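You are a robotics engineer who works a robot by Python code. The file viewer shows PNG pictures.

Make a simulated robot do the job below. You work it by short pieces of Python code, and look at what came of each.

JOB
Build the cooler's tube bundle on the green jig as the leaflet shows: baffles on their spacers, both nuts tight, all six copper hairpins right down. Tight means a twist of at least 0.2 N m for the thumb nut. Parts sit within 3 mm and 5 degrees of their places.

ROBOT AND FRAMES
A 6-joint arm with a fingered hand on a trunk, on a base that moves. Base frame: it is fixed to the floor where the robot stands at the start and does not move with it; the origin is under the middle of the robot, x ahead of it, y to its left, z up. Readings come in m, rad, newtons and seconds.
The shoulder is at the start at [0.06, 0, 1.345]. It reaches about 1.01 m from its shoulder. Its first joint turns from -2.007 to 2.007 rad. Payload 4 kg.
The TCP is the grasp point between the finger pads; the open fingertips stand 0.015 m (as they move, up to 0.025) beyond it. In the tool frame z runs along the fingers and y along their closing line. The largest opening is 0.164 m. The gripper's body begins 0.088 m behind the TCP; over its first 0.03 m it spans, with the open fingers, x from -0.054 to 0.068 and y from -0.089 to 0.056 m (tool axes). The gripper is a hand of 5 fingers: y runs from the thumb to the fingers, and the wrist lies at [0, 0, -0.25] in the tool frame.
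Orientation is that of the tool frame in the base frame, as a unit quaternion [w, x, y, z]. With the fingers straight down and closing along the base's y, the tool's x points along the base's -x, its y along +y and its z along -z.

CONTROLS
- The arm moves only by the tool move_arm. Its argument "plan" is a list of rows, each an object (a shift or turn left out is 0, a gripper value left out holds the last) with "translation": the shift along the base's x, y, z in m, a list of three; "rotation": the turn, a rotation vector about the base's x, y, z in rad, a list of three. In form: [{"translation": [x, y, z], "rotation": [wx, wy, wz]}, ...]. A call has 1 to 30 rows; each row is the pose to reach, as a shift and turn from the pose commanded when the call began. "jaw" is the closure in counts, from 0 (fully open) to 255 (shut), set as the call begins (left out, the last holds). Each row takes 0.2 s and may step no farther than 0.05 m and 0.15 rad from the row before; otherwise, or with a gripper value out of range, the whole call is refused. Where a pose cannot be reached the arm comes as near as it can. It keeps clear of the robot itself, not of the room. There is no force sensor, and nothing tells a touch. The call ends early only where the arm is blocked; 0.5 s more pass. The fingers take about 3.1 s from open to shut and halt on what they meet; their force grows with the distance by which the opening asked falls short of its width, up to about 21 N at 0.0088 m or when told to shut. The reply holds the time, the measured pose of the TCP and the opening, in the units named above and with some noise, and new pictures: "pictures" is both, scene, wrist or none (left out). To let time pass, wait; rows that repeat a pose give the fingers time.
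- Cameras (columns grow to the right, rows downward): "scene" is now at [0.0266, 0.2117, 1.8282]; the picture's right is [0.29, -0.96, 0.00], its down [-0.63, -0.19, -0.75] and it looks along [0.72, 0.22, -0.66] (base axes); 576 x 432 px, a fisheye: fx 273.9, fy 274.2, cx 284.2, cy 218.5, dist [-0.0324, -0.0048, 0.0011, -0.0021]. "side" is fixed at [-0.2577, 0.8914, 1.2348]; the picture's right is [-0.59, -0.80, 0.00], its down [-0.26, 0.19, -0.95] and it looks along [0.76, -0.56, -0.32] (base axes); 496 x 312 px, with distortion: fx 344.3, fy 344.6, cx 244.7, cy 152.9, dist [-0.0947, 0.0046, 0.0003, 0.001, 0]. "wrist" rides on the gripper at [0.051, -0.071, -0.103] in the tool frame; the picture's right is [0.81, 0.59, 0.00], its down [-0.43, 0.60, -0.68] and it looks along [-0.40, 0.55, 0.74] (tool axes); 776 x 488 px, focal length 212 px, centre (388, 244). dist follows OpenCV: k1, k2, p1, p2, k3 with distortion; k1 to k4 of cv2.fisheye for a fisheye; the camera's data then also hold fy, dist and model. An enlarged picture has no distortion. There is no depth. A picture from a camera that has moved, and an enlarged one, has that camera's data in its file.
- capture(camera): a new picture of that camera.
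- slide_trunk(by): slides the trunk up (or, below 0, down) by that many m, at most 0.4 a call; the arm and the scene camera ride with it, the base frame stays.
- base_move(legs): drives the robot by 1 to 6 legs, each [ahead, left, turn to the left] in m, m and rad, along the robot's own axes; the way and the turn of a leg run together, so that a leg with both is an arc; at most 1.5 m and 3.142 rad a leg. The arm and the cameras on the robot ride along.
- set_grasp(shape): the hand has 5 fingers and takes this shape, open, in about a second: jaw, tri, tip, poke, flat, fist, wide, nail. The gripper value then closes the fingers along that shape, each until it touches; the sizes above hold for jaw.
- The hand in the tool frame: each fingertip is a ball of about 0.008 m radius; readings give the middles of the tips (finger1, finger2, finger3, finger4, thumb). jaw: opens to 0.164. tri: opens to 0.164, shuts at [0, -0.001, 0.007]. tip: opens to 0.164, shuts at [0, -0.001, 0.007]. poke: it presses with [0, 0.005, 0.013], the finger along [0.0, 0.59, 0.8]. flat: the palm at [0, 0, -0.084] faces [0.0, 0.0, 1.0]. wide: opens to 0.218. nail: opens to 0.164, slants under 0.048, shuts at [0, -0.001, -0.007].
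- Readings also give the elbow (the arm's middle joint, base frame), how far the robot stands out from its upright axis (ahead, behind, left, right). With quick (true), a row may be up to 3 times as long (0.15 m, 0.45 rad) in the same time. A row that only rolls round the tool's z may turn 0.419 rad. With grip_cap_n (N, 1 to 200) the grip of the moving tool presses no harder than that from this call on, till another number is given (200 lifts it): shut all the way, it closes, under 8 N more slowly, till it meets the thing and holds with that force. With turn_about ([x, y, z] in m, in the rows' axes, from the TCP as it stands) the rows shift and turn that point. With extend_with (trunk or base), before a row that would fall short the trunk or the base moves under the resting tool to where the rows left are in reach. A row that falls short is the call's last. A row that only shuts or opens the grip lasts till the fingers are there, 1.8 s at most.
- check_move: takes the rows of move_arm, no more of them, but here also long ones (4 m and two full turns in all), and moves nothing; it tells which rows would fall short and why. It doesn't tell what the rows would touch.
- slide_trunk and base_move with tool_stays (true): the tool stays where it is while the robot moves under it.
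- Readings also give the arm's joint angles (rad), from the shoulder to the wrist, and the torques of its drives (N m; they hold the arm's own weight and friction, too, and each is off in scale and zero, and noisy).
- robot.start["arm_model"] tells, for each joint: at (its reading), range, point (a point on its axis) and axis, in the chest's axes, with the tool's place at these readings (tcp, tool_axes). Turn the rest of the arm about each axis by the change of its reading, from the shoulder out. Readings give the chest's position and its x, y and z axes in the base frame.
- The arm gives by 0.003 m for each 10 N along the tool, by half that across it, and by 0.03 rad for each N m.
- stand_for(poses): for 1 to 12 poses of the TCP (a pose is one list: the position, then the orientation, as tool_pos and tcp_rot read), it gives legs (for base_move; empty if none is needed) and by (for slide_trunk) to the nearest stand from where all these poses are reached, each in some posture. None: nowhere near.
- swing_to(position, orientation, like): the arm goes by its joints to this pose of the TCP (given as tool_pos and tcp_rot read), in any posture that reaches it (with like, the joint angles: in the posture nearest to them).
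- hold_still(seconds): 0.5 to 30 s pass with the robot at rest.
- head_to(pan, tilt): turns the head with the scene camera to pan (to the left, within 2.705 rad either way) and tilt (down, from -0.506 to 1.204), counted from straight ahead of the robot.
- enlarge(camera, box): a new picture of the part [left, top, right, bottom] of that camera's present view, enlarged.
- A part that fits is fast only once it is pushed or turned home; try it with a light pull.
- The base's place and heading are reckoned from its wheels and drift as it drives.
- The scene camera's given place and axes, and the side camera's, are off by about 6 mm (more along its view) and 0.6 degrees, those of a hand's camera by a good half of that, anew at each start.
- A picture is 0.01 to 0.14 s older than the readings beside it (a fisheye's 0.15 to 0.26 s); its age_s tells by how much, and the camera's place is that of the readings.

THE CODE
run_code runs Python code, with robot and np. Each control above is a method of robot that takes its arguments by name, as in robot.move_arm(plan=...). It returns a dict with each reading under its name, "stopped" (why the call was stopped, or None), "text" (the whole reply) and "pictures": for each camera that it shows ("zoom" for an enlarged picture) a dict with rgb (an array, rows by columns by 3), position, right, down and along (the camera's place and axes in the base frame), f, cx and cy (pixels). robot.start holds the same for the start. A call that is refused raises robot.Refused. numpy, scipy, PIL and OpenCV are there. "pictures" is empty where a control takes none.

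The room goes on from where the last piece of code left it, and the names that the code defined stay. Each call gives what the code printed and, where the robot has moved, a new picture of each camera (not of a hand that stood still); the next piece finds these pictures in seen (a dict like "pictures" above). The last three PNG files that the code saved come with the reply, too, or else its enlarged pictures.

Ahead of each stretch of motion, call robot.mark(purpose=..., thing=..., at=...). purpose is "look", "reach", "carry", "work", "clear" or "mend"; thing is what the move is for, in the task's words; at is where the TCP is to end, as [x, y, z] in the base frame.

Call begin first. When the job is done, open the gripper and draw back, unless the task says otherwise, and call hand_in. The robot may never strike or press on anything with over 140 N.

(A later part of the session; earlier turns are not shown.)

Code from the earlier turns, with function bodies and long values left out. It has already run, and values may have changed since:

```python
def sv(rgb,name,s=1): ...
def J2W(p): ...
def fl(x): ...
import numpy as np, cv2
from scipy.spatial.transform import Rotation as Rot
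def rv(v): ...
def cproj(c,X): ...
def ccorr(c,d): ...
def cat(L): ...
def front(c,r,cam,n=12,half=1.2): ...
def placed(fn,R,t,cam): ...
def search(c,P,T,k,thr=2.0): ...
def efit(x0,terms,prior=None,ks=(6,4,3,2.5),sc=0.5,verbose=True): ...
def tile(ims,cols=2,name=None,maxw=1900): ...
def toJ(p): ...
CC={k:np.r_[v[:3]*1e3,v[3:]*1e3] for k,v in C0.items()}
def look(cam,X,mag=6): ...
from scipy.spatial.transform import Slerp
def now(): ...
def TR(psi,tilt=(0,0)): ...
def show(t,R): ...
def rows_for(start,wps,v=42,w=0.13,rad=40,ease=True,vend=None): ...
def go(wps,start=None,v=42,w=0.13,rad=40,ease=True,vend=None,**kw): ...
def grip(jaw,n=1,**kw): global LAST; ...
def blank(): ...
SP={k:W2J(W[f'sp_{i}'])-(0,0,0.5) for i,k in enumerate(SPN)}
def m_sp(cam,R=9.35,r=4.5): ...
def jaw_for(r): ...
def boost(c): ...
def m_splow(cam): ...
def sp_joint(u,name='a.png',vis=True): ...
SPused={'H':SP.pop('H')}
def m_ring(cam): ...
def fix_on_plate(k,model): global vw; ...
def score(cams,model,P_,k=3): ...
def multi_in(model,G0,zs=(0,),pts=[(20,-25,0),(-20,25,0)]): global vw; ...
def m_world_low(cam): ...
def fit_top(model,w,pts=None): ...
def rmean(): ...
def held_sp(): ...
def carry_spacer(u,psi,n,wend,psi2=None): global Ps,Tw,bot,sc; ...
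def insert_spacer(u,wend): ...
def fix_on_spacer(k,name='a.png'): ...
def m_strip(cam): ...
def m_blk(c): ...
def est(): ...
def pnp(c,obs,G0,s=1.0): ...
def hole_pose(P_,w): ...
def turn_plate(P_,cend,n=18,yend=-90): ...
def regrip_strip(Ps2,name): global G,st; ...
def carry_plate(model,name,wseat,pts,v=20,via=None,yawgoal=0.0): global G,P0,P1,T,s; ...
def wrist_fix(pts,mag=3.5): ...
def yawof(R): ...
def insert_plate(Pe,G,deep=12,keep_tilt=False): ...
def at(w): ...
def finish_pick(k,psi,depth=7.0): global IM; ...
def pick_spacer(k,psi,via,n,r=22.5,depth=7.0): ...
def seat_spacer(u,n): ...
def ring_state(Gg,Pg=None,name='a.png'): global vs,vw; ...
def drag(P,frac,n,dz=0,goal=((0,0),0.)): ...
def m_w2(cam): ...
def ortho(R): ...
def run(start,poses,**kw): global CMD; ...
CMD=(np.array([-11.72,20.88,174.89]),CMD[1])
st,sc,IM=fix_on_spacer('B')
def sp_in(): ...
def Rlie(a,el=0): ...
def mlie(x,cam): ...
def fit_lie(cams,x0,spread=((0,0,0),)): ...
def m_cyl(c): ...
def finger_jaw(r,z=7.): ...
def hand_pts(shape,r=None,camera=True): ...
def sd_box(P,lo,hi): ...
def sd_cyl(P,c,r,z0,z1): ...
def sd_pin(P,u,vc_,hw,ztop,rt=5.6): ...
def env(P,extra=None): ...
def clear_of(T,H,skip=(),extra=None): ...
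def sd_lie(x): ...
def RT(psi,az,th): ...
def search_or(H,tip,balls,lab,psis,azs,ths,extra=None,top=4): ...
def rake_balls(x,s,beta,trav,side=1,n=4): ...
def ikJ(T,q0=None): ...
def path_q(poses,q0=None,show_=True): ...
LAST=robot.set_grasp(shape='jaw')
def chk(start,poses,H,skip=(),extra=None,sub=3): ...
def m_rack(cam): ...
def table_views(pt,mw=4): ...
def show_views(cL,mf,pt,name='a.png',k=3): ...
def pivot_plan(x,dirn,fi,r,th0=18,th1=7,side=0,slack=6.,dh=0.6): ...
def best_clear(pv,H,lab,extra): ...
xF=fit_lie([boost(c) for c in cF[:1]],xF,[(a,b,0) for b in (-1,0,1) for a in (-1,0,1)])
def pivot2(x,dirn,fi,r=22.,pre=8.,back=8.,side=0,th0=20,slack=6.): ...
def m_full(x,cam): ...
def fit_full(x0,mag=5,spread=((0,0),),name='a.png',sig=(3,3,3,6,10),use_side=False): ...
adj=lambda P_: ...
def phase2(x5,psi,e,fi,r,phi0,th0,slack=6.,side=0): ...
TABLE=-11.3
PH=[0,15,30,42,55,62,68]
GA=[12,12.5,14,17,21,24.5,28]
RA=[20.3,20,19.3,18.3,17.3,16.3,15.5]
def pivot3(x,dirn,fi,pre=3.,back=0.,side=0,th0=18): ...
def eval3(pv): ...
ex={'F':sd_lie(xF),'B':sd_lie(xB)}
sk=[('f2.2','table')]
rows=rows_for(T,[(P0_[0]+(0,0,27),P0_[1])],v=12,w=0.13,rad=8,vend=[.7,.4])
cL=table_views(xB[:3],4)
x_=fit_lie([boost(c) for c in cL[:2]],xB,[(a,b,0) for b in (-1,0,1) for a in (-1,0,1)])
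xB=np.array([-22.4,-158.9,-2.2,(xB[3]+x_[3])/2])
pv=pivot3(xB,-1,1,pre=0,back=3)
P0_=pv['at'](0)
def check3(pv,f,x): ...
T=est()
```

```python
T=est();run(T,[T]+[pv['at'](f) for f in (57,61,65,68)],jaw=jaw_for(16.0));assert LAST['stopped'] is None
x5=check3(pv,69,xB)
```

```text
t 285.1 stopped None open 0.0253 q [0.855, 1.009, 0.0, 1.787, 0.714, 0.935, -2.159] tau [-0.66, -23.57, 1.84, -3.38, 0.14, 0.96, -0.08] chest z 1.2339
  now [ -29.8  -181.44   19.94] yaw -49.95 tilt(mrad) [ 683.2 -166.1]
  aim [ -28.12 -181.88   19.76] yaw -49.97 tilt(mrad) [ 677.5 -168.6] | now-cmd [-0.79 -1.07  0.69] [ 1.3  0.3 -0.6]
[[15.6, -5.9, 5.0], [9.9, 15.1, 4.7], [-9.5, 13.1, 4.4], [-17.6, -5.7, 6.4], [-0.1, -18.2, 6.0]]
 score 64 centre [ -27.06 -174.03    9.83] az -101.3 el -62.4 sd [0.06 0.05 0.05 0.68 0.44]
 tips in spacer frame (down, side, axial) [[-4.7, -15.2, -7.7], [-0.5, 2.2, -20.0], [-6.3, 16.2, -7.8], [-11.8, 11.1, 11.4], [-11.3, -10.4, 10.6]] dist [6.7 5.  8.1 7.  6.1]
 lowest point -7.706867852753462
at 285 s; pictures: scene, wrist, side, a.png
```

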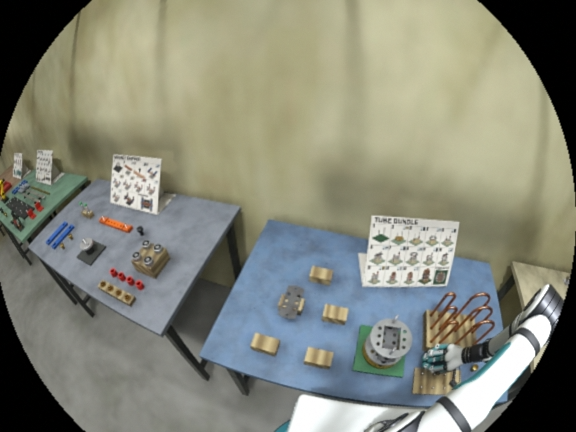

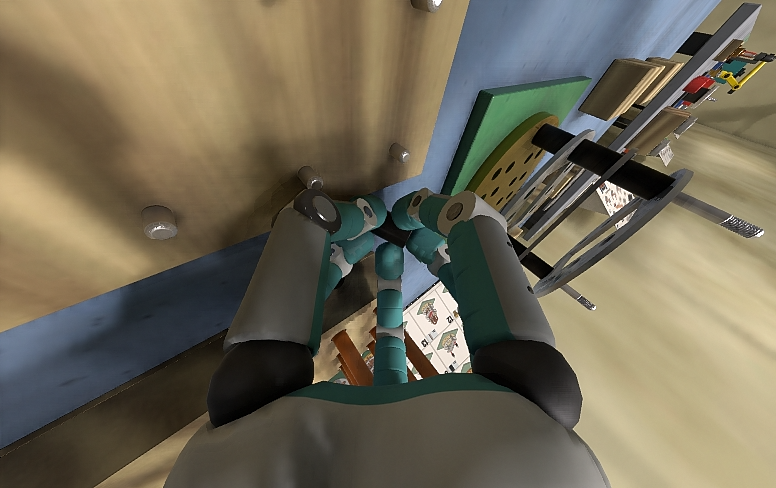

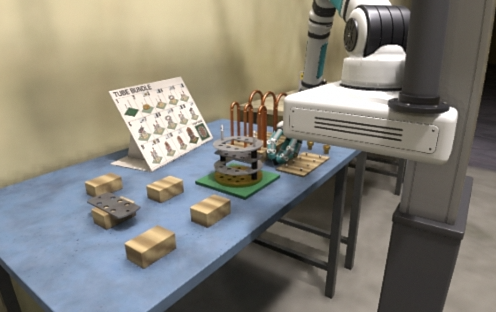

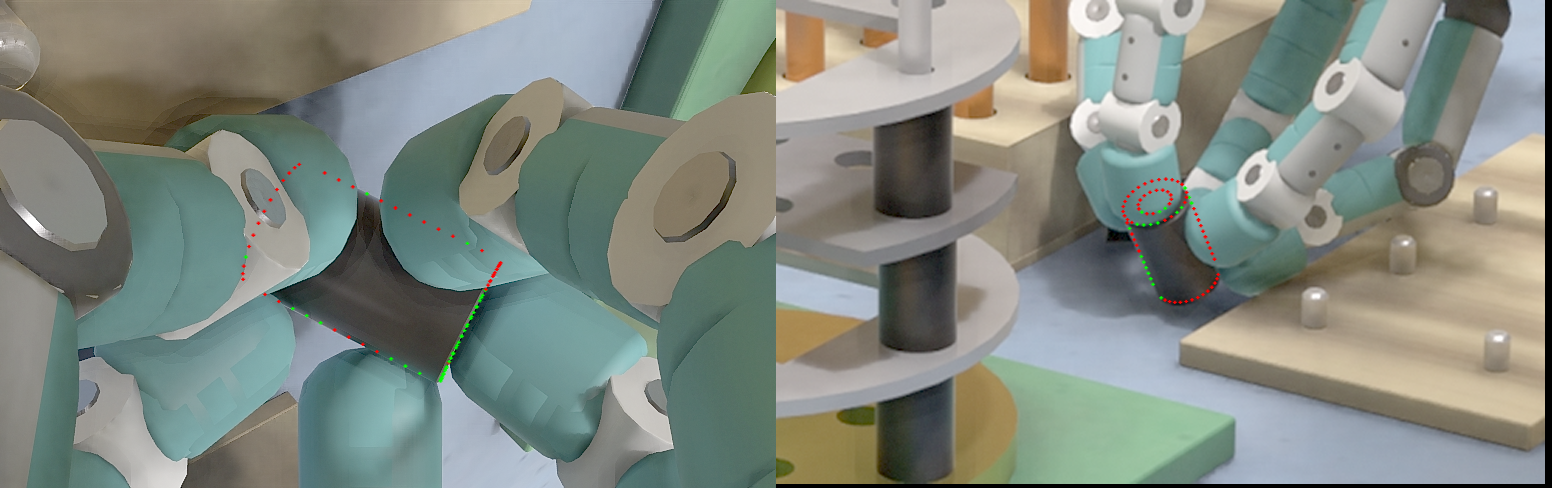

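```python
def setdown(x5,pv,extra_deg,du=0,dv=0,roll=0):
    T=est();e=pv['e'];ax=np.cross([0,0,1.],e);Rr_=rv(np.radians(roll)*e)@rv(np.radians(extra_deg)*ax);c=x5[:3];a=Rr_@Rlie(x5[3]*1e-2,x5[4]*1e-2)[:,2]
    el=np.arcsin(-a[2]);cz=TABLE+0.1+15*np.sin(el)+9.15*np.cos(el);cn=np.array([c[0]+du,c[1]+dv,cz]);return (cn+Rr_@(T[0]-c),Rr_@T[1]),np.degrees(el),cn
for ed in (0,3,5,7):
    for du,dv in ((0,0),(3,0),(4,6),(6,10),(8,16)):
        Tn,el,cn=setdown(x5,pv,ed,du,dv);print(ed,du,dv,round(el,1),[(float(a),b,c) for a,b,c in [clear_of(Tn,hand_pts('jaw',r,),(),{'F':sd_lie(xF)}) for r in (17.5,22)]])
blank()
```

```text
0 0 0 62.4 [(-1.0, 'board', 'f5.2'), (-3.6, 'F', 'f4.1')]
0 3 0 62.4 [(-2.5, 'F', 'f4.1'), (-6.0, 'F', 'f4.1')]
0 4 6 62.4 [(-1.5, 'F', 'f4.1'), (-5.1, 'F', 'f4.1')]
0 6 10 62.4 [(-1.2, 'F', 'f4.1'), (-4.3, 'F', 'f4.1')]
0 8 16 62.4 [(0.4, 'F', 'f4.1'), (-3.0, 'F', 'f4.1')]
3 0 0 65.4 [(-2.7, 'pegs', 'f5.1'), (-5.5, 'pegs', 'f5.1')]
3 3 0 65.4 [(-4.2, 'F', 'f4.1'), (-7.6, 'F', 'f4.1')]
3 4 6 65.4 [(-3.9, 'F', 'f4.1'), (-7.5, 'F', 'f4.1')]
3 6 10 65.4 [(-4.1, 'F', 'f4.1'), (-7.4, 'F', 'f4.1')]
3 8 16 65.4 [(-2.9, 'F', 'f4.1'), (-5.9, 'F', 'f4.1')]
5 0 0 67.4 [(-4.0, 'pegs', 'f5.1'), (-6.6, 'pegs', 'f5.1')]
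5 3 0 67.4 [(-5.1, 'F', 'f4.1'), (-8.3, 'F', 'f4.1')]
5 4 6 67.4 [(-5.3, 'F', 'f4.1'), (-8.9, 'F', 'f4.1')]
5 6 10 67.4 [(-5.9, 'F', 'f4.1'), (-9.5, 'F', 'f4.1')]
5 8 16 67.4 [(-5.1, 'F', 'f4.1'), (-8.3, 'F', 'f4.1')]
7 0 0 69.4 [(-4.9, 'board', 'f5.2'), (-7.1, 'board', 'f5.2')]
7 3 0 69.4 [(-6.0, 'F', 'f4.1'), (-8.6, 'F', 'f4.1')]
7 4 6 69.4 [(-6.4, 'F', 'f4.1'), (-9.7, 'F', 'f4.1')]
7 6 10 69.4 [(-7.7, 'F', 'f4.1'), (-10.3, 'F', 'f4.1')]
7 8 16 69.4 [(-7.3, 'F', 'f4.1'), (-10.6, 'F', 'f4.1')]
at 285 s; pictures: z.png
```

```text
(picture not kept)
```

```python
for ed in (5,8):
    for du,dv in ((10,30),(13,36),(14,42),(18,42),(18,48),(22,48)):
        Tn,el,cn=setdown(x5,pv,ed,du,dv);up_=cn+pv['e']*(15*np.cos(np.radians(el))+9.15*(1-np.sin(np.radians(el))))
        g=max((clear_of((np.r_[up_[:2],17],TR(p)),hand_pts('jaw',22),(),{'F':sd_lie(xF)}),p) for p in range(-60,12,6))
        print(ed,du,dv,round(el,1),[(float(a),b,c) for a,b,c in [clear_of(Tn,hand_pts('jaw',r,),(),{'F':sd_lie(xF)}) for r in (17.5,21.5)]],np.round(up_[:2]),g)
blank()
```

```text
5 10 30 67.4 [(-1.0, 'board', 'f5.1'), (-3.7, 'board', 'f5.1')] [ -19. -150.] ((np.float64(11.0), 'board', 'f1.2'), -48)
5 13 36 67.4 [(0.5, 'board', 'f5.1'), (-2.2, 'board', 'f5.1')] [ -16. -144.] ((np.float64(8.9), 'stack', 'f2.1'), -60)
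5 14 42 67.4 [(0.9, 'board', 'f5.1'), (-1.8, 'board', 'f5.1')] [ -15. -138.] ((np.float64(9.6), 'rack', 'f4.1'), 0)
5 18 42 67.4 [(2.8, 'board', 'f5.1'), (0.1, 'board', 'f5.1')] [ -11. -138.] ((np.float64(9.6), 'rack', 'f4.1'), 0)
5 18 48 67.4 [(2.8, 'board', 'f5.1'), (0.1, 'board', 'f5.1')] [ -11. -132.] ((np.float64(7.4), 'stack', 'f2.1'), -6)
5 22 48 67.4 [(3.5, 'table', 'f5.2'), (1.2, 'table', 'f5.2')] [  -7. -132.] ((np.float64(6.1), 'stack', 'f3.1'), 0)
8 10 30 70.4 [(-2.8, 'board', 'f5.1'), (-5.8, 'board', 'f5.1')] [ -18. -149.] ((np.float64(11.1), 'rack', 'f3.1'), -54)
8 13 36 70.4 [(-1.8, 'board', 'f5.1'), (-4.6, 'board', 'f5.1')] [ -15. -143.] ((np.float64(8.6), 'rack', 'f4.1'), 6)
8 14 42 70.4 [(-1.3, 'board', 'f5.1'), (-4.3, 'board', 'f5.1')] [ -14. -137.] ((np.float64(9.2), 'stack', 'f3.1'), 0)
8 18 42 70.4 [(0.3, 'board', 'f5.1'), (-2.7, 'board', 'f5.1')] [ -10. -137.] ((np.float64(10.1), 'stack', 'f3.1'), 0)
8 18 48 70.4 [(0.3, 'board', 'f5.1'), (-2.7, 'board', 'f5.1')] [ -10. -131.] ((np.float64(6.5), 'stack', 'f2.1'), -6)
8 22 48 70.4 [(1.9, 'board', 'f5.1'), (-1.1, 'board', 'f5.1')] [  -6. -131.] ((np.float64(5.3), 'stack', 'f3.1'), 0)
at 285 s; pictures: z.png
```

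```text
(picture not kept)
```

```python
Tn,el,cn=setdown(x5,pv,6,19,42);T=est();sl=Slerp([0,1],Rot.from_matrix([T[1],Tn[1]]));ex={'F':sd_lie(xF)}
rows=rows_for(T,[((T[0]+Tn[0])/2+(-2,3,2.5),sl(.2).as_matrix()),(Tn[0]+(0,0,3),Tn[1])],v=8,rad=6,vend=[.7,.4])+[(Tn[0]+(0,0,1),Tn[1]),Tn]
chk(T,rows,hand_pts('jaw',17.5),(),ex);run(T,rows);assert LAST['stopped'] is None
x6=check3(pv,68,xB)
assert -x6[4]*1e-2>np.radians(65)
```

```text
clearance (np.float64(1.7), 'F', 'f4.1')
t 287.3 stopped None open 0.0252 q [0.803, 1.052, 0.0, 1.782, 0.82, 0.991, -2.204] tau [-0.64, -21.73, 1.7, -3.44, 0.04, 0.64, 0.02] chest z 1.2339
  now [  -9.93 -140.59   16.67] yaw -50.06 tilt(mrad) [ 779.7 -197.2]
  aim [  -9.33 -140.86   15.19] yaw -49.97 tilt(mrad) [ 779.1 -193.9] | now-cmd [ 0.32 -1.25  2.  ] [-3.3 -3.4 -4.7]
[[15.9, -4.4, 4.6], [10.9, 13.0, 4.7], [-9.3, 13.2, 4.9], [-15.4, -4.8, 5.5], [0.7, -16.9, 4.8]]
 score 51 centre [  -8.64 -131.26    5.67] az -103.7 el -77.6 sd [0.09 0.07 0.07 1.8  0.44]
 tips in spacer frame (down, side, axial) [[-4.2, -14.0, -9.7], [1.7, 0.3, -19.2], [-4.4, 16.7, -9.1], [-13.4, 11.0, 6.7], [-14.0, -9.1, 6.6]] dist [5.4 4.2 8.1 8.1 7.5]
 lowest point -10.943362616725413
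at 287 s; pictures: scene, wrist, side, a.png
```

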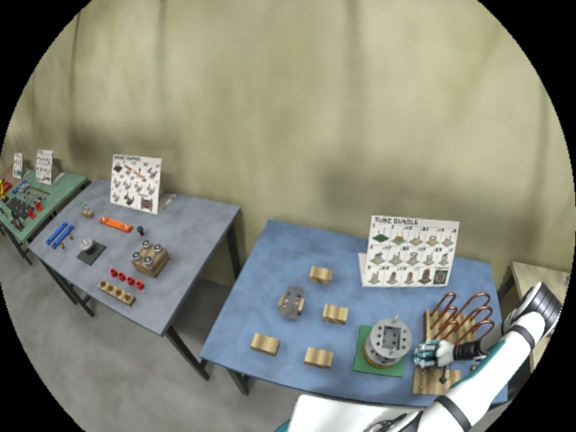

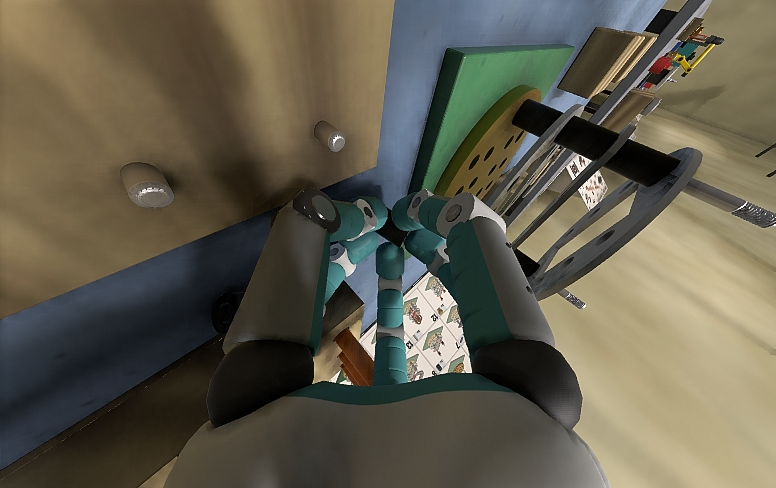

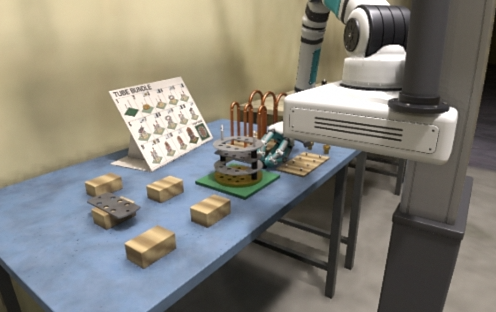

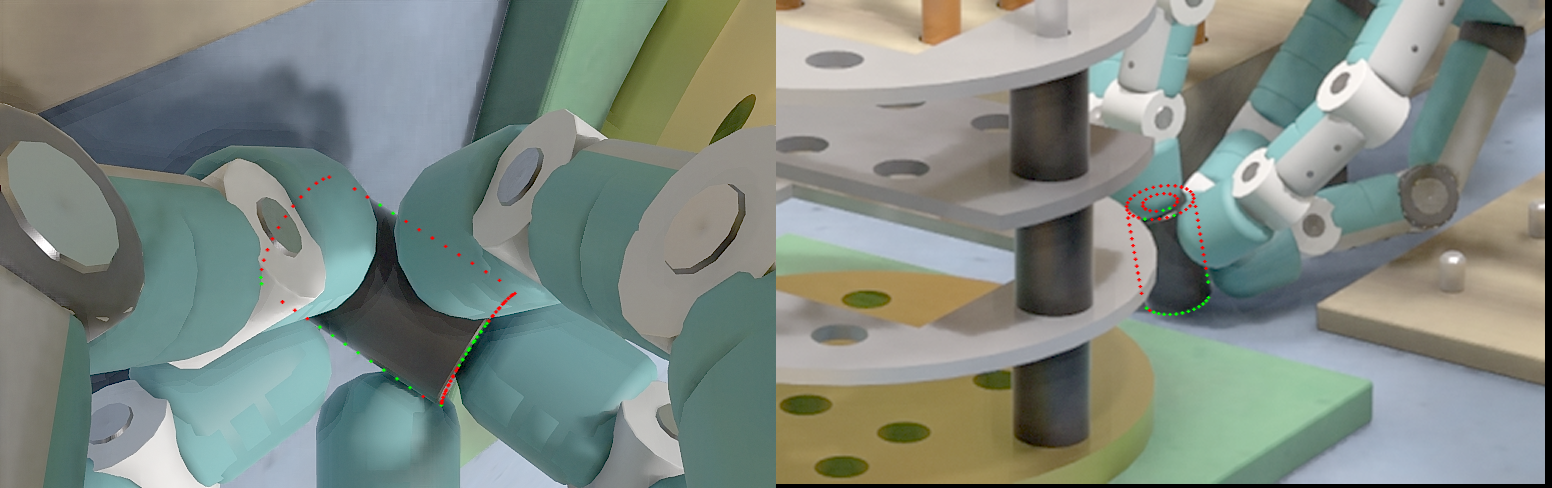

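```python
T=est();ez=-T[1][:,2]
run(T,[T,(T[0]+(0,0,0.8),T[1]),(T[0]+(0,0,2.5),T[1]),(T[0]+(0,0,3)+3*ez,T[1]),(T[0]+(0,0,4)+10*ez,T[1]),(T[0]+(0,0,6)+18*ez,T[1])],jaw=jaw_for(24));assert LAST['stopped'] is None
SP['B']=np.array([-9.5,-134.5,18.7]);h=SP['B']
cL=table_views(h-(0,0,15),3)
show_views(cL,lambda t:placed(m_sp,np.eye(3),h,t),h-(0,0,15),k=None)
```

```text
t 289.4 stopped None open 0.0323 q [0.826, 1.012, 0.0, 1.791, 0.787, 1.018, -2.183] tau [-0.25, -22.87, 1.66, -3.39, -0.01, 1.14, 0.05] chest z 1.2338
  now [ -15.42 -153.28   33.62] yaw -50.05 tilt(mrad) [ 778.2 -195.6]
  aim [ -12.61 -153.3    33.63] yaw -49.97 tilt(mrad) [ 779.1 -193.9] | now-cmd [-2.05 -1.37  0.45] [-4.8 -2.  -4.2]
at 289 s; pictures: scene, wrist, side, a.png
```

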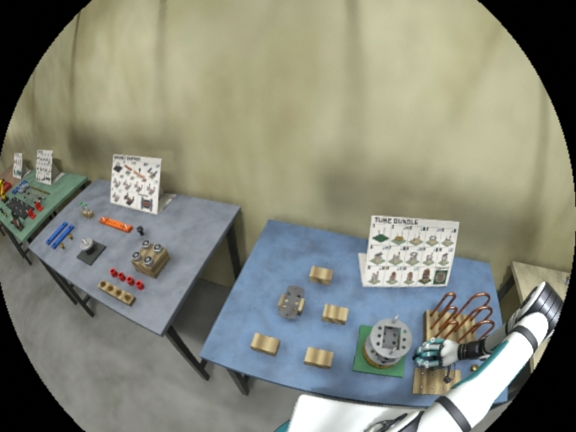

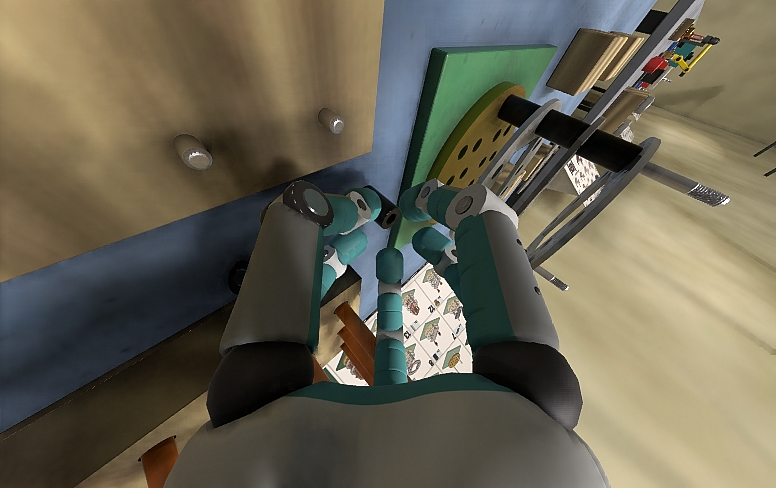

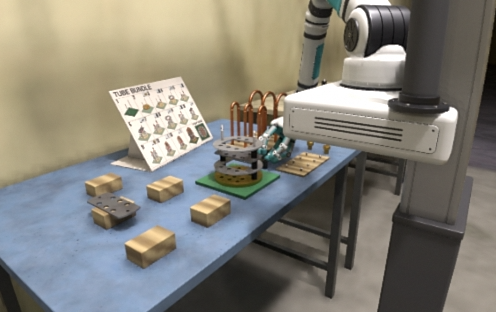

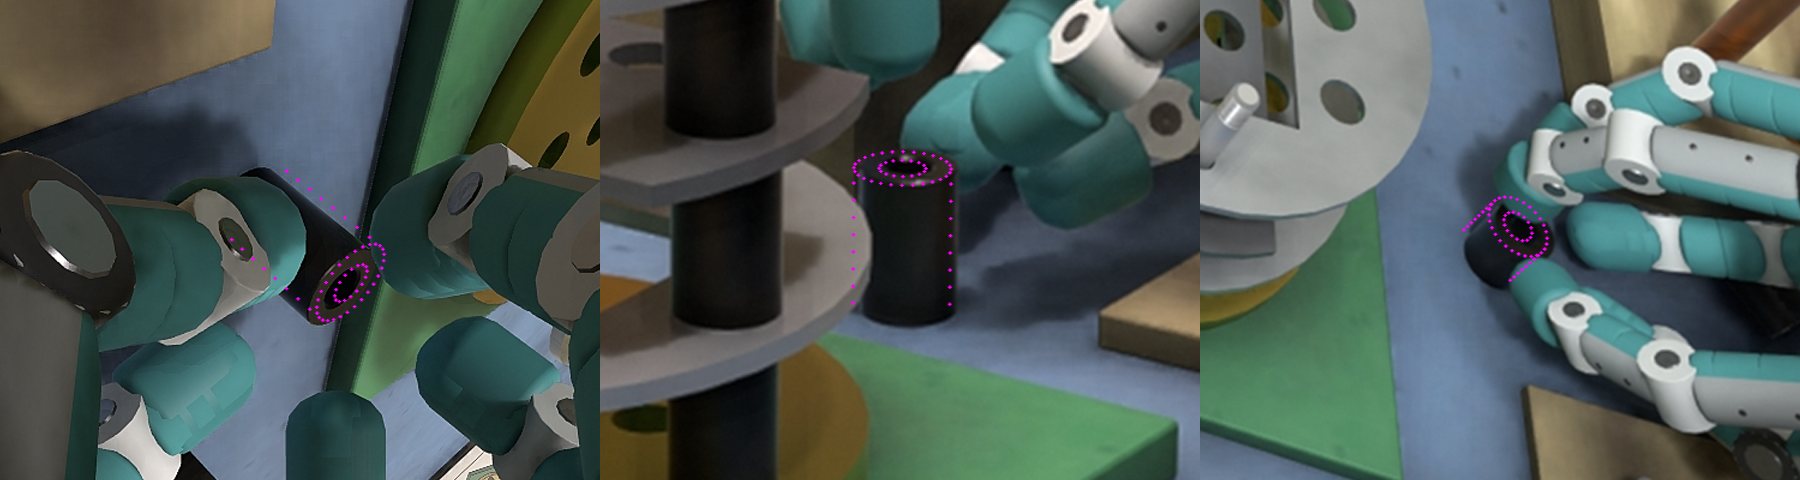

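```python
def fit_stand(cams,x0):
    x0=np.array(x0,float);mod=lambda x,cam:placed(lambda c:cat([m_sp(c,9.15,4.9),front((0,0,-30),9.1,c,14,1.2)]),np.eye(3),x,cam);best=None
    for d in [(0,0),(1.2,0),(-1.2,0),(0,1.2),(0,-1.2)]:
        x,sd=efit(x0+(*d,0),[((lambda x,c=c:c),mod) for c in cams],prior=lambda x:(x-x0)/np.array([4,4,.6]),ks=(12,8,5,3),verbose=False);s=0
        for c in cams:
            P_,T_=mod(x,c['t']);q,n,ok,w=search(c,P_,T_,3);s+=(ok&(np.abs(((cproj(c,P_)-q)*n).sum(1))<1.2)).sum()
        if best is None or s>best[0]: best=(s,x)
    print(' standing fit',best);return best[1]
h=fit_stand([boost(c) for c in cL[1:]],(-10.3,-135.3,18.7));h[2]=18.7;SP['B']=h
def sd_stand(h): return lambda P:sd_cyl(P,h[:2],9.2,-11,h[2])
ex={'F':sd_lie(xF),'B':sd_stand(h)};H24=hand_pts('jaw',24)
print([(p,float(min(clear_of((np.r_[h[:2],z],TR(p)),H24,(),{'F':sd_lie(xF)})[0] for z in (16,40,70,100)))) for p in range(-12,13,4)])
robot.mark(purpose='reach',thing='spacer 7',at=fl(J2W(h-(0,0,3))))
T=est();rows=rows_for(T,[((-14,-153,54),RT(-38,256,30)),((h[0],h[1]-2,52),RT(-8,256,5)),((h[0],h[1],45),TR(0))],v=14,w=0.14,rad=10,vend=[.7,.4]);print(len(rows))
assert chk(T,rows,H24,(),ex)>1;path_q(rows);run(T,rows);assert LAST['stopped'] is None
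st,sc,IM=fix_on_spacer('B');print(' true',show(*st),'reading',now()[0],'est',est()[0]);sv(IM,'a.png')
```

```text
standing fit (np.int64(91), array([ -10.1003, -136.6205,   18.8203]))
[(-12, 2.7), (-8, 5.2), (-4, 7.9), (0, 8.2), (4, 5.3), (8, 2.7), (12, 0.4)]
11
  clearance (np.float64(0.6), 'pins', 'f4.1')
Traceback (most recent call last):
  File "code123", line 15, in <module>
    assert chk(T,rows,H24,(),ex)>1;path_q(rows);run(T,rows);assert LAST['stopped'] is None
           ^^^^^^^^^^^^^^^^^^^^^^^
AssertionError
at 289 s; pictures: none, as the robot has not moved
```

```python
T=est();rows=rows_for(T,[((-20,-153,54),RT(-38,256,30)),((h[0]-5,h[1]-2,52),RT(-8,256,6)),((h[0],h[1],45),TR(-2))],v=14,w=0.14,rad=10,vend=[.7,.4]);print(len(rows))
assert chk(T,rows,H24,(),ex)>2;path_q(rows);run(T,rows);assert LAST['stopped'] is None
st,sc,IM=fix_on_spacer('B');print(' true',show(*st),'reading',now()[0],'est',est()[0]);sv(IM,'a.png')
```

```text
11
  clearance (np.float64(1.0), 'pins', 'f3.0')
Traceback (most recent call last):
  File "code124", line 2, in <module>
    assert chk(T,rows,H24,(),ex)>2;path_q(rows);run(T,rows);assert LAST['stopped'] is None
           ^^^^^^^^^^^^^^^^^^^^^^^
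AssertionError
at 289 s; pictures: none, as the robot has not moved
```

```python
print(clear_of(T,H24,(),ex))
for P_ in rows: print(show(*P_),clear_of(P_,H24,(),ex))
blank()
```

```text
(np.float64(-0.2), 'pins', 'f3.0')
[ -13.63 -153.29   36.57] yaw -48.18 tilt(mrad) [ 741.2 -180.4] (np.float64(1.7), 'pins', 'f3.0')
[ -15.77 -153.19   42.42] yaw -44.67 tilt(mrad) [ 664.1 -157.4] (np.float64(5.9), 'pins', 'f3.0')
[ -18.39 -153.03   49.62] yaw -40.42 tilt(mrad) [ 566.  -135.8] (np.float64(11.8), 'pins', 'f3.0')
[ -19.45 -151.76   53.49] yaw -35.57 tilt(mrad) [ 478.9 -110.9] (np.float64(17.4), 'pins', 'f3.0')
[ -18.7  -149.18   53.47] yaw -29.82 tilt(mrad) [406.3 -78.5] (np.float64(18.2), 'pins', 'f4.1')
[ -17.78 -146.49   53.09] yaw -24.15 tilt(mrad) [330.8 -53.7] (np.float64(10.7), 'pins', 'f4.1')
[ -16.86 -143.79   52.72] yaw -18.57 tilt(mrad) [253.3 -36.6] (np.float64(6.0), 'pins', 'f4.1')
[ -15.94 -141.09   52.34] yaw -13.04 tilt(mrad) [174.4 -27.2] (np.float64(6.3), 'pins', 'f4.1')
[ -14.39 -138.59   50.9 ] yaw -7.58 tilt(mrad) [ 94.6 -23.2] (np.float64(11.3), 'pins', 'f4.1')
[ -11.79 -137.3    47.37] yaw -4.03 tilt(mrad) [34.6 -7.4] (np.float64(12.8), 'stack', 'f3.1')
[ -10.1  -136.62   45.  ] yaw -2.00 tilt(mrad) [0. 0.] (np.float64(9.8), 'stack', 'f3.1')
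at 289 s; pictures: z.png
```

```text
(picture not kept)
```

```python
path_q(rows);run(T,rows);assert LAST['stopped'] is None
st,sc,IM=fix_on_spacer('B');print(' true',show(*st),'reading',now()[0],'est',est()[0]);sv(IM,'a.png');print(np.round(np.array(LAST['fingertips'])*1e3,1).tolist())
```

```text
q end [ 0.42  0.7  -0.    2.13 -0.    0.31 -1.95] max step [0.05 0.07 0.   0.07 0.16 0.1  0.13] min [ 1.79 -0.    0.31 -2.28] max [ 2.13  0.79  1.02 -1.95]
t 292.0 stopped None open 0.0323 q [0.421, 0.695, 0.0, 2.136, 0.0, 0.309, -1.957] tau [0.12, -19.78, 1.64, -3.61, -0.17, -0.02, -0.08] chest z 1.2342
  now [ -10.69 -136.14   44.24] yaw -1.81 tilt(mrad) [-2.6  1.1]
  aim [ -10.1  -136.62   45.  ] yaw -2.00 tilt(mrad) [0. 0.] | now-cmd [ 0.22 -0.95 -0.28] [-3.7 -3.9  3.4]
 spacer fix B 61 [-0.1517  0.9696  0.0014]
 true [ -10.31 -135.61   44.98] yaw -2.00 tilt(mrad) [0. 0.] reading [ -10.6922 -136.1354   44.2374] est [ -10.1621 -136.5822   44.9749]
[[22.7, -7.7, 6.7], [14.1, 19.1, 6.0], [-13.9, 19.7, 5.8], [-22.6, -8.0, 6.3], [-0.4, -23.2, 6.2]]
at 292 s; pictures: scene, wrist, side, a.png
```

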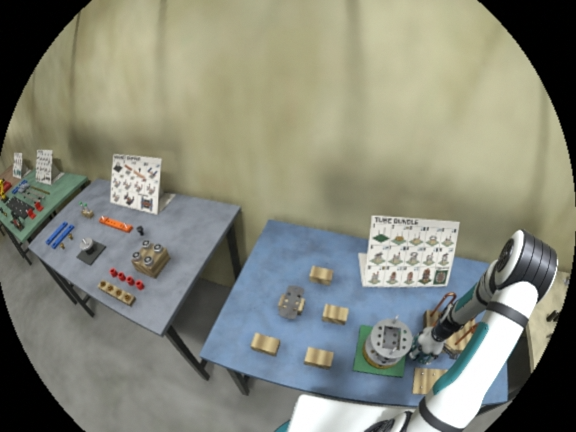

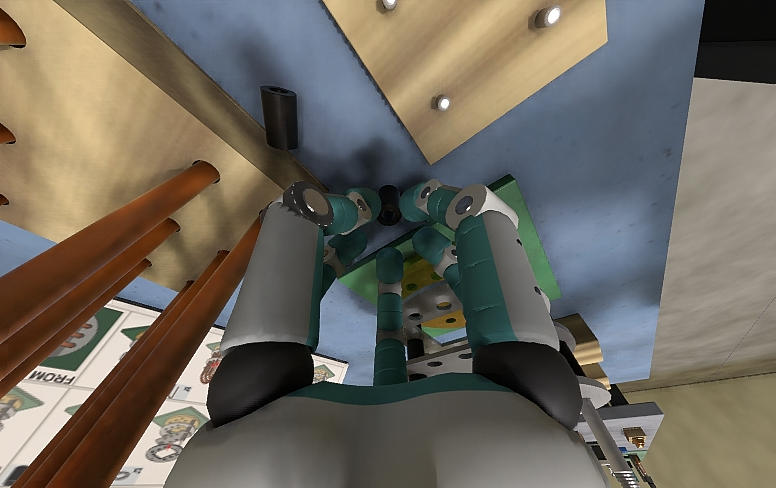

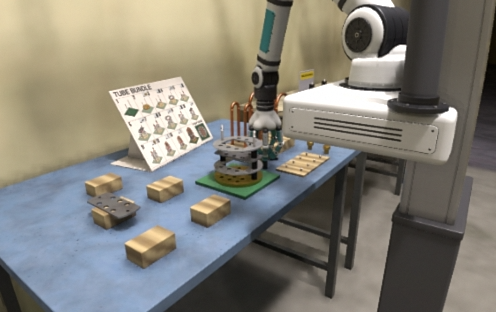

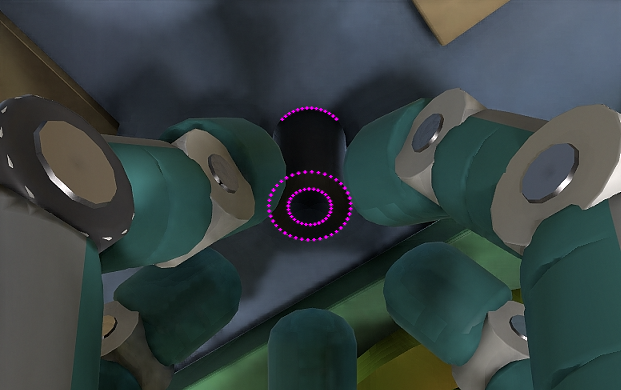

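```python
go([((h[0],h[1],32),TR(-2)),((h[0],h[1],14.3),TR(-2))],start=st,v=11,rad=4);assert LAST['stopped'] is None
grip(jaw_for(14.6),grip_cap_n=4);SPused['B']=SP.pop('B')
x1,i1=sp_in()
robot.mark(purpose='carry',thing='spacer 7 onto the far rod',at=fl(J2W((60,0,140))))
T=est();go([(T[0]+(0,0,40),T[1])],start=T,v=12,vend=[.8,.5])
x2,i2=sp_in();print(np.round(np.array(LAST['fingertips'])*1e3,1).tolist())
tile([i1,i2],2,'a.png');
```

```text
t 293.7 stopped None open 0.0323 q [0.422, 0.784, 0.0, 2.1, 0.002, 0.258, -1.96] tau [-0.55, -19.87, 1.6, -3.59, -0.31, 0.13, -0.01] chest z 1.2341
  now [ -10.78 -137.23   14.11] yaw -1.86 tilt(mrad) [0.3 1.6]
  aim [ -10.1  -136.62   14.3 ] yaw -2.00 tilt(mrad) [0. 0.] | now-cmd [-0.08 -1.03  0.26] [-0.9 -3.4  2.4]
t 295.0 stopped None open 0.0176 q [0.422, 0.784, 0.0, 2.1, 0.002, 0.258, -1.96] tau [-0.44, -20.26, 1.74, -3.38, -0.18, 0.03, -0.02] chest z 1.2341
  tips [[14.1, -4.5, 5.4], [9.3, 13.1, 6.4], [-9.2, 12.5, 5.7], [-14.4, -4.6, 5.9], [-0.7, -15.8, 5.5]] r [14.8 16.1 15.5 15.1 15.8]
  spacer top in hand (np.int64(50), array([ 1.6685, -2.5609, -8.4082]))
t 296.4 stopped None open 0.0181 q [0.422, 0.67, 0.0, 2.143, 0.002, 0.328, -1.958] tau [0.02, -18.9, 1.73, -4.33, -0.16, 0.11, -0.1] chest z 1.2341
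  now [  -9.87 -136.17   53.55] yaw -1.90 tilt(mrad) [-0.9  1. ]
  aim [  -9.94 -137.59   54.3 ] yaw -2.00 tilt(mrad) [-0.  0.] | now-cmd [ 0.82  0.03 -0.29] [-2.1 -3.9  1.7]
  spacer top in hand (np.int64(45), array([ 0.2784, -1.2269, -6.6385]))
[[14.1, -4.5, 5.4], [9.5, 11.6, 5.7], [-8.9, 11.6, 5.7], [-14.4, -4.6, 5.9], [-0.7, -15.8, 5.5]]
at 296 s; pictures: scene, wrist, side, a.png
```

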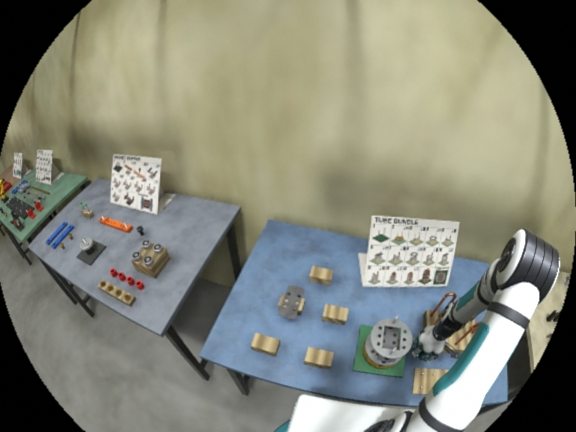

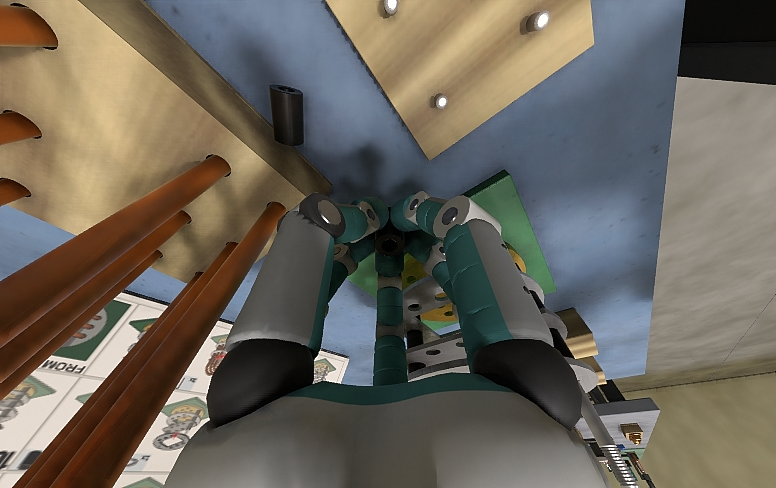

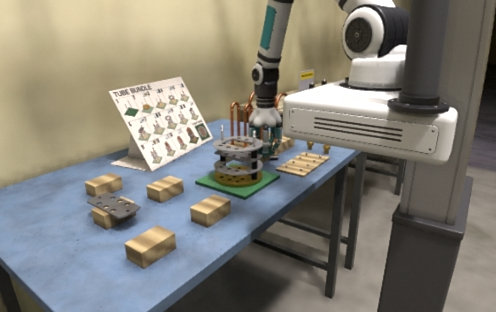

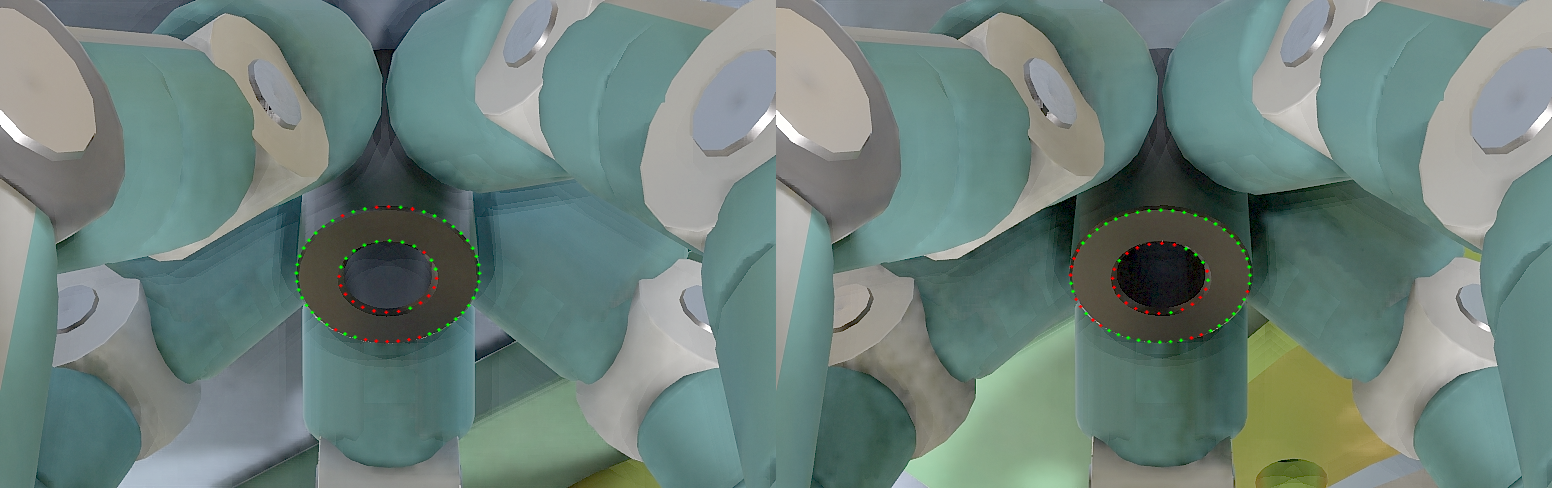

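```python
T=est();H15=hand_pts('jaw',15.3)
rows=rows_for(T,[((-10,-136,150),TR(-2)),((4,-108,182),TR(-4))],v=17,rad=20,vend=[.9,.7]);assert chk(T,rows,H15)>2
run(T,rows);assert LAST['stopped'] is None and held_sp();print(np.round(np.array(LAST['fingertips'])*1e3,1).tolist());x3,i3=sp_in()
assert abs(x3[2]-x2[2])<3
T=est();rows=rows_for(T,[((40,-38,200),TR(-9)),((60,0,198),TR(-11)),((60,0,190.5),TR(-11))],v=17,rad=10,vend=[.6,.3,.15]);assert chk(T,rows,H15)>2
run(T,rows);assert LAST['stopped'] is None and held_sp();print(np.round(np.array(LAST['fingertips'])*1e3,1).tolist());x4,i4=sp_in()
SPZ=-4.6;Tw,Ps,bot,sc=sp_joint(60);print(' true-cmd',Tw[0]-CMD[0])
```

```text
clearance (np.float64(15.6), 'stack', 'f3.0')
t 299.0 stopped None open 0.0195 q [0.346, 0.346, 0.0, 2.187, 0.003, 0.613, -1.848] tau [-0.03, -16.05, 1.9, -6.89, -0.16, 0.05, -0.11] chest z 1.2341
  now [   3.42 -106.58  181.67] yaw -3.94 tilt(mrad) [2.2 2.8]
  aim [   4. -108.  182.] yaw -4.00 tilt(mrad) [0. 0.] | now-cmd [0.18 0.02 0.12] [ 0.9 -2.1  1. ]
[[14.1, -4.5, 5.4], [9.5, 11.6, 5.7], [-8.9, 11.6, 5.7], [-14.4, -4.6, 5.9], [0.0, -16.7, 5.1]]
  spacer top in hand (np.int64(46), array([ 0.1114, -0.6108, -6.563 ]))
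  clearance (np.float64(17.0), 'stack', 'f3.2')
t 302.2 stopped None open 0.0176 q [0.079, 0.393, 0.0, 2.079, 0.005, 0.67, -1.459] tau [0.09, -17.32, 1.77, -7.11, -0.25, 0.16, -0.08] chest z 1.2343
  now [ 59.13   1.34 189.84] yaw -11.01 tilt(mrad) [2.9 1.7]
  aim [ 60.    0.  190.5] yaw -11.00 tilt(mrad) [0. 0.] | now-cmd [-0.23  0.04 -0.25] [ 1.  -3.1 -0.3]
[[14.1, -4.5, 5.4], [9.5, 11.6, 5.7], [-8.9, 11.6, 5.7], [-14.4, -4.6, 5.9], [0.2, -16.0, 6.0]]
  spacer top in hand (np.int64(42), array([ 0.7102, -1.3042, -7.0557]))
 fit: [(134, 140, 0.11), (139, 140, 0.1), (103, 105, 0.16), (32, 35, 0.18)]
 tool by hand camera [ 59.71   0.8  190.7 ] yaw -11.01 tilt(mrad) [2.7 0.3] minus reading [ 0.5761 -0.5427  0.8635]
 score 86 x [-0.17 -0.66  1.36  7.01 -5.39  9.43  9.16] top [ 59.54   0.12 196.67] bottom [ 59.69   0.41 166.67]
 true-cmd [ 0.351  -0.5076  0.6144]
at 302 s; pictures: scene, wrist, side, a.png
```

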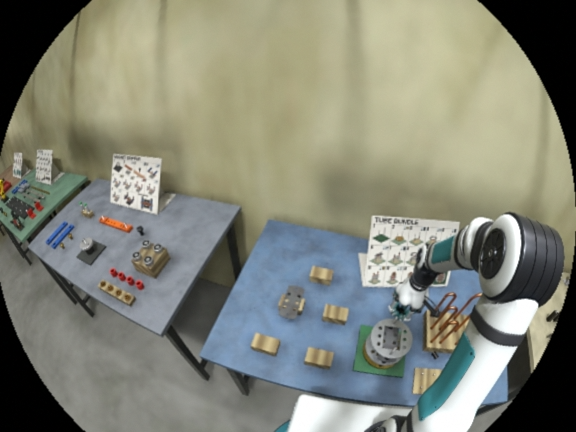

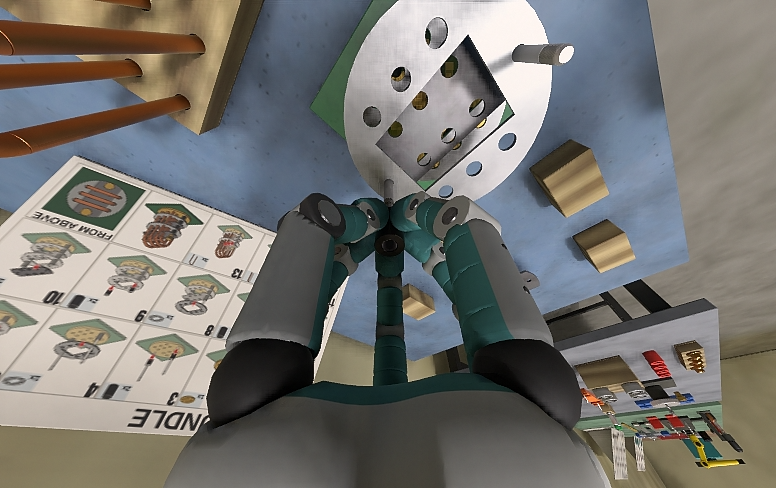

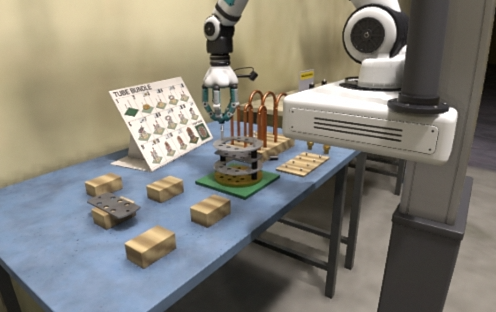

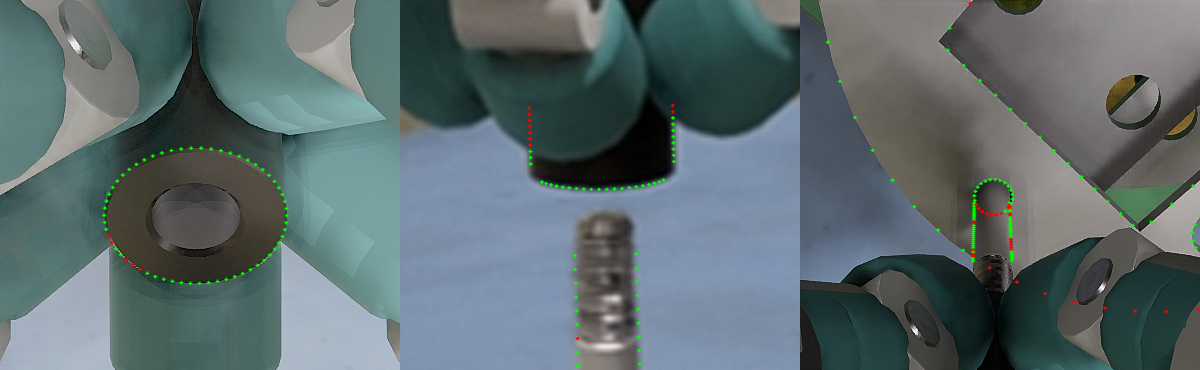

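```python
seat_spacer(60,7)
cs=ccorr(look('side',[(0,0,130)],5)[0],CC['side']);sv(cs['rgb'],'a.png',2)
cF=table_views(xF[:3],3);x_=fit_lie([boost(c) for c in cF[1:]],xF,[(a,b,0) for b in (-1,0,1) for a in (-1,0,1)]);show_views(cF,lambda t:mlie(x_,t),xF[:3],'b.png')
```

```text
t 303.9 stopped None open 0.0177 q [0.079, 0.511, 0.0, 2.077, 0.005, 0.553, -1.461] tau [-0.38, -18.9, 1.74, -5.75, -0.2, -0.01, -0.08] chest z 1.2344
  now [ 60.38   0.36 137.16] yaw -10.98 tilt(mrad) [2.9 1.3]
  aim [ 59.91  -0.09 137.42] yaw -11.00 tilt(mrad) [-0.  0.] | now-cmd [ 0.71 -0.54 -0.01] [ 1.  -3.4  0.4]
t 305.4 stopped None open 0.0277 q [0.079, 0.51, 0.0, 2.077, 0.005, 0.553, -1.461] tau [-0.48, -18.68, 1.61, -5.95, -0.24, 0.04, -0.02] chest z 1.2343
  tips [[19.0, -6.7, 6.5], [12.3, 16.2, 6.3], [-12.2, 16.4, 6.2], [-20.3, -6.9, 5.5], [0.1, -21.3, 6.2]] r [20.1 20.3 20.4 21.4 21.3]
 lying fit score 116 centre [   7.29 -222.89   -2.17] axis deg 37.7 sd [0.09 0.11 0.12 0.62]
at 305 s; pictures: scene, wrist, side, a.png, b.png
```

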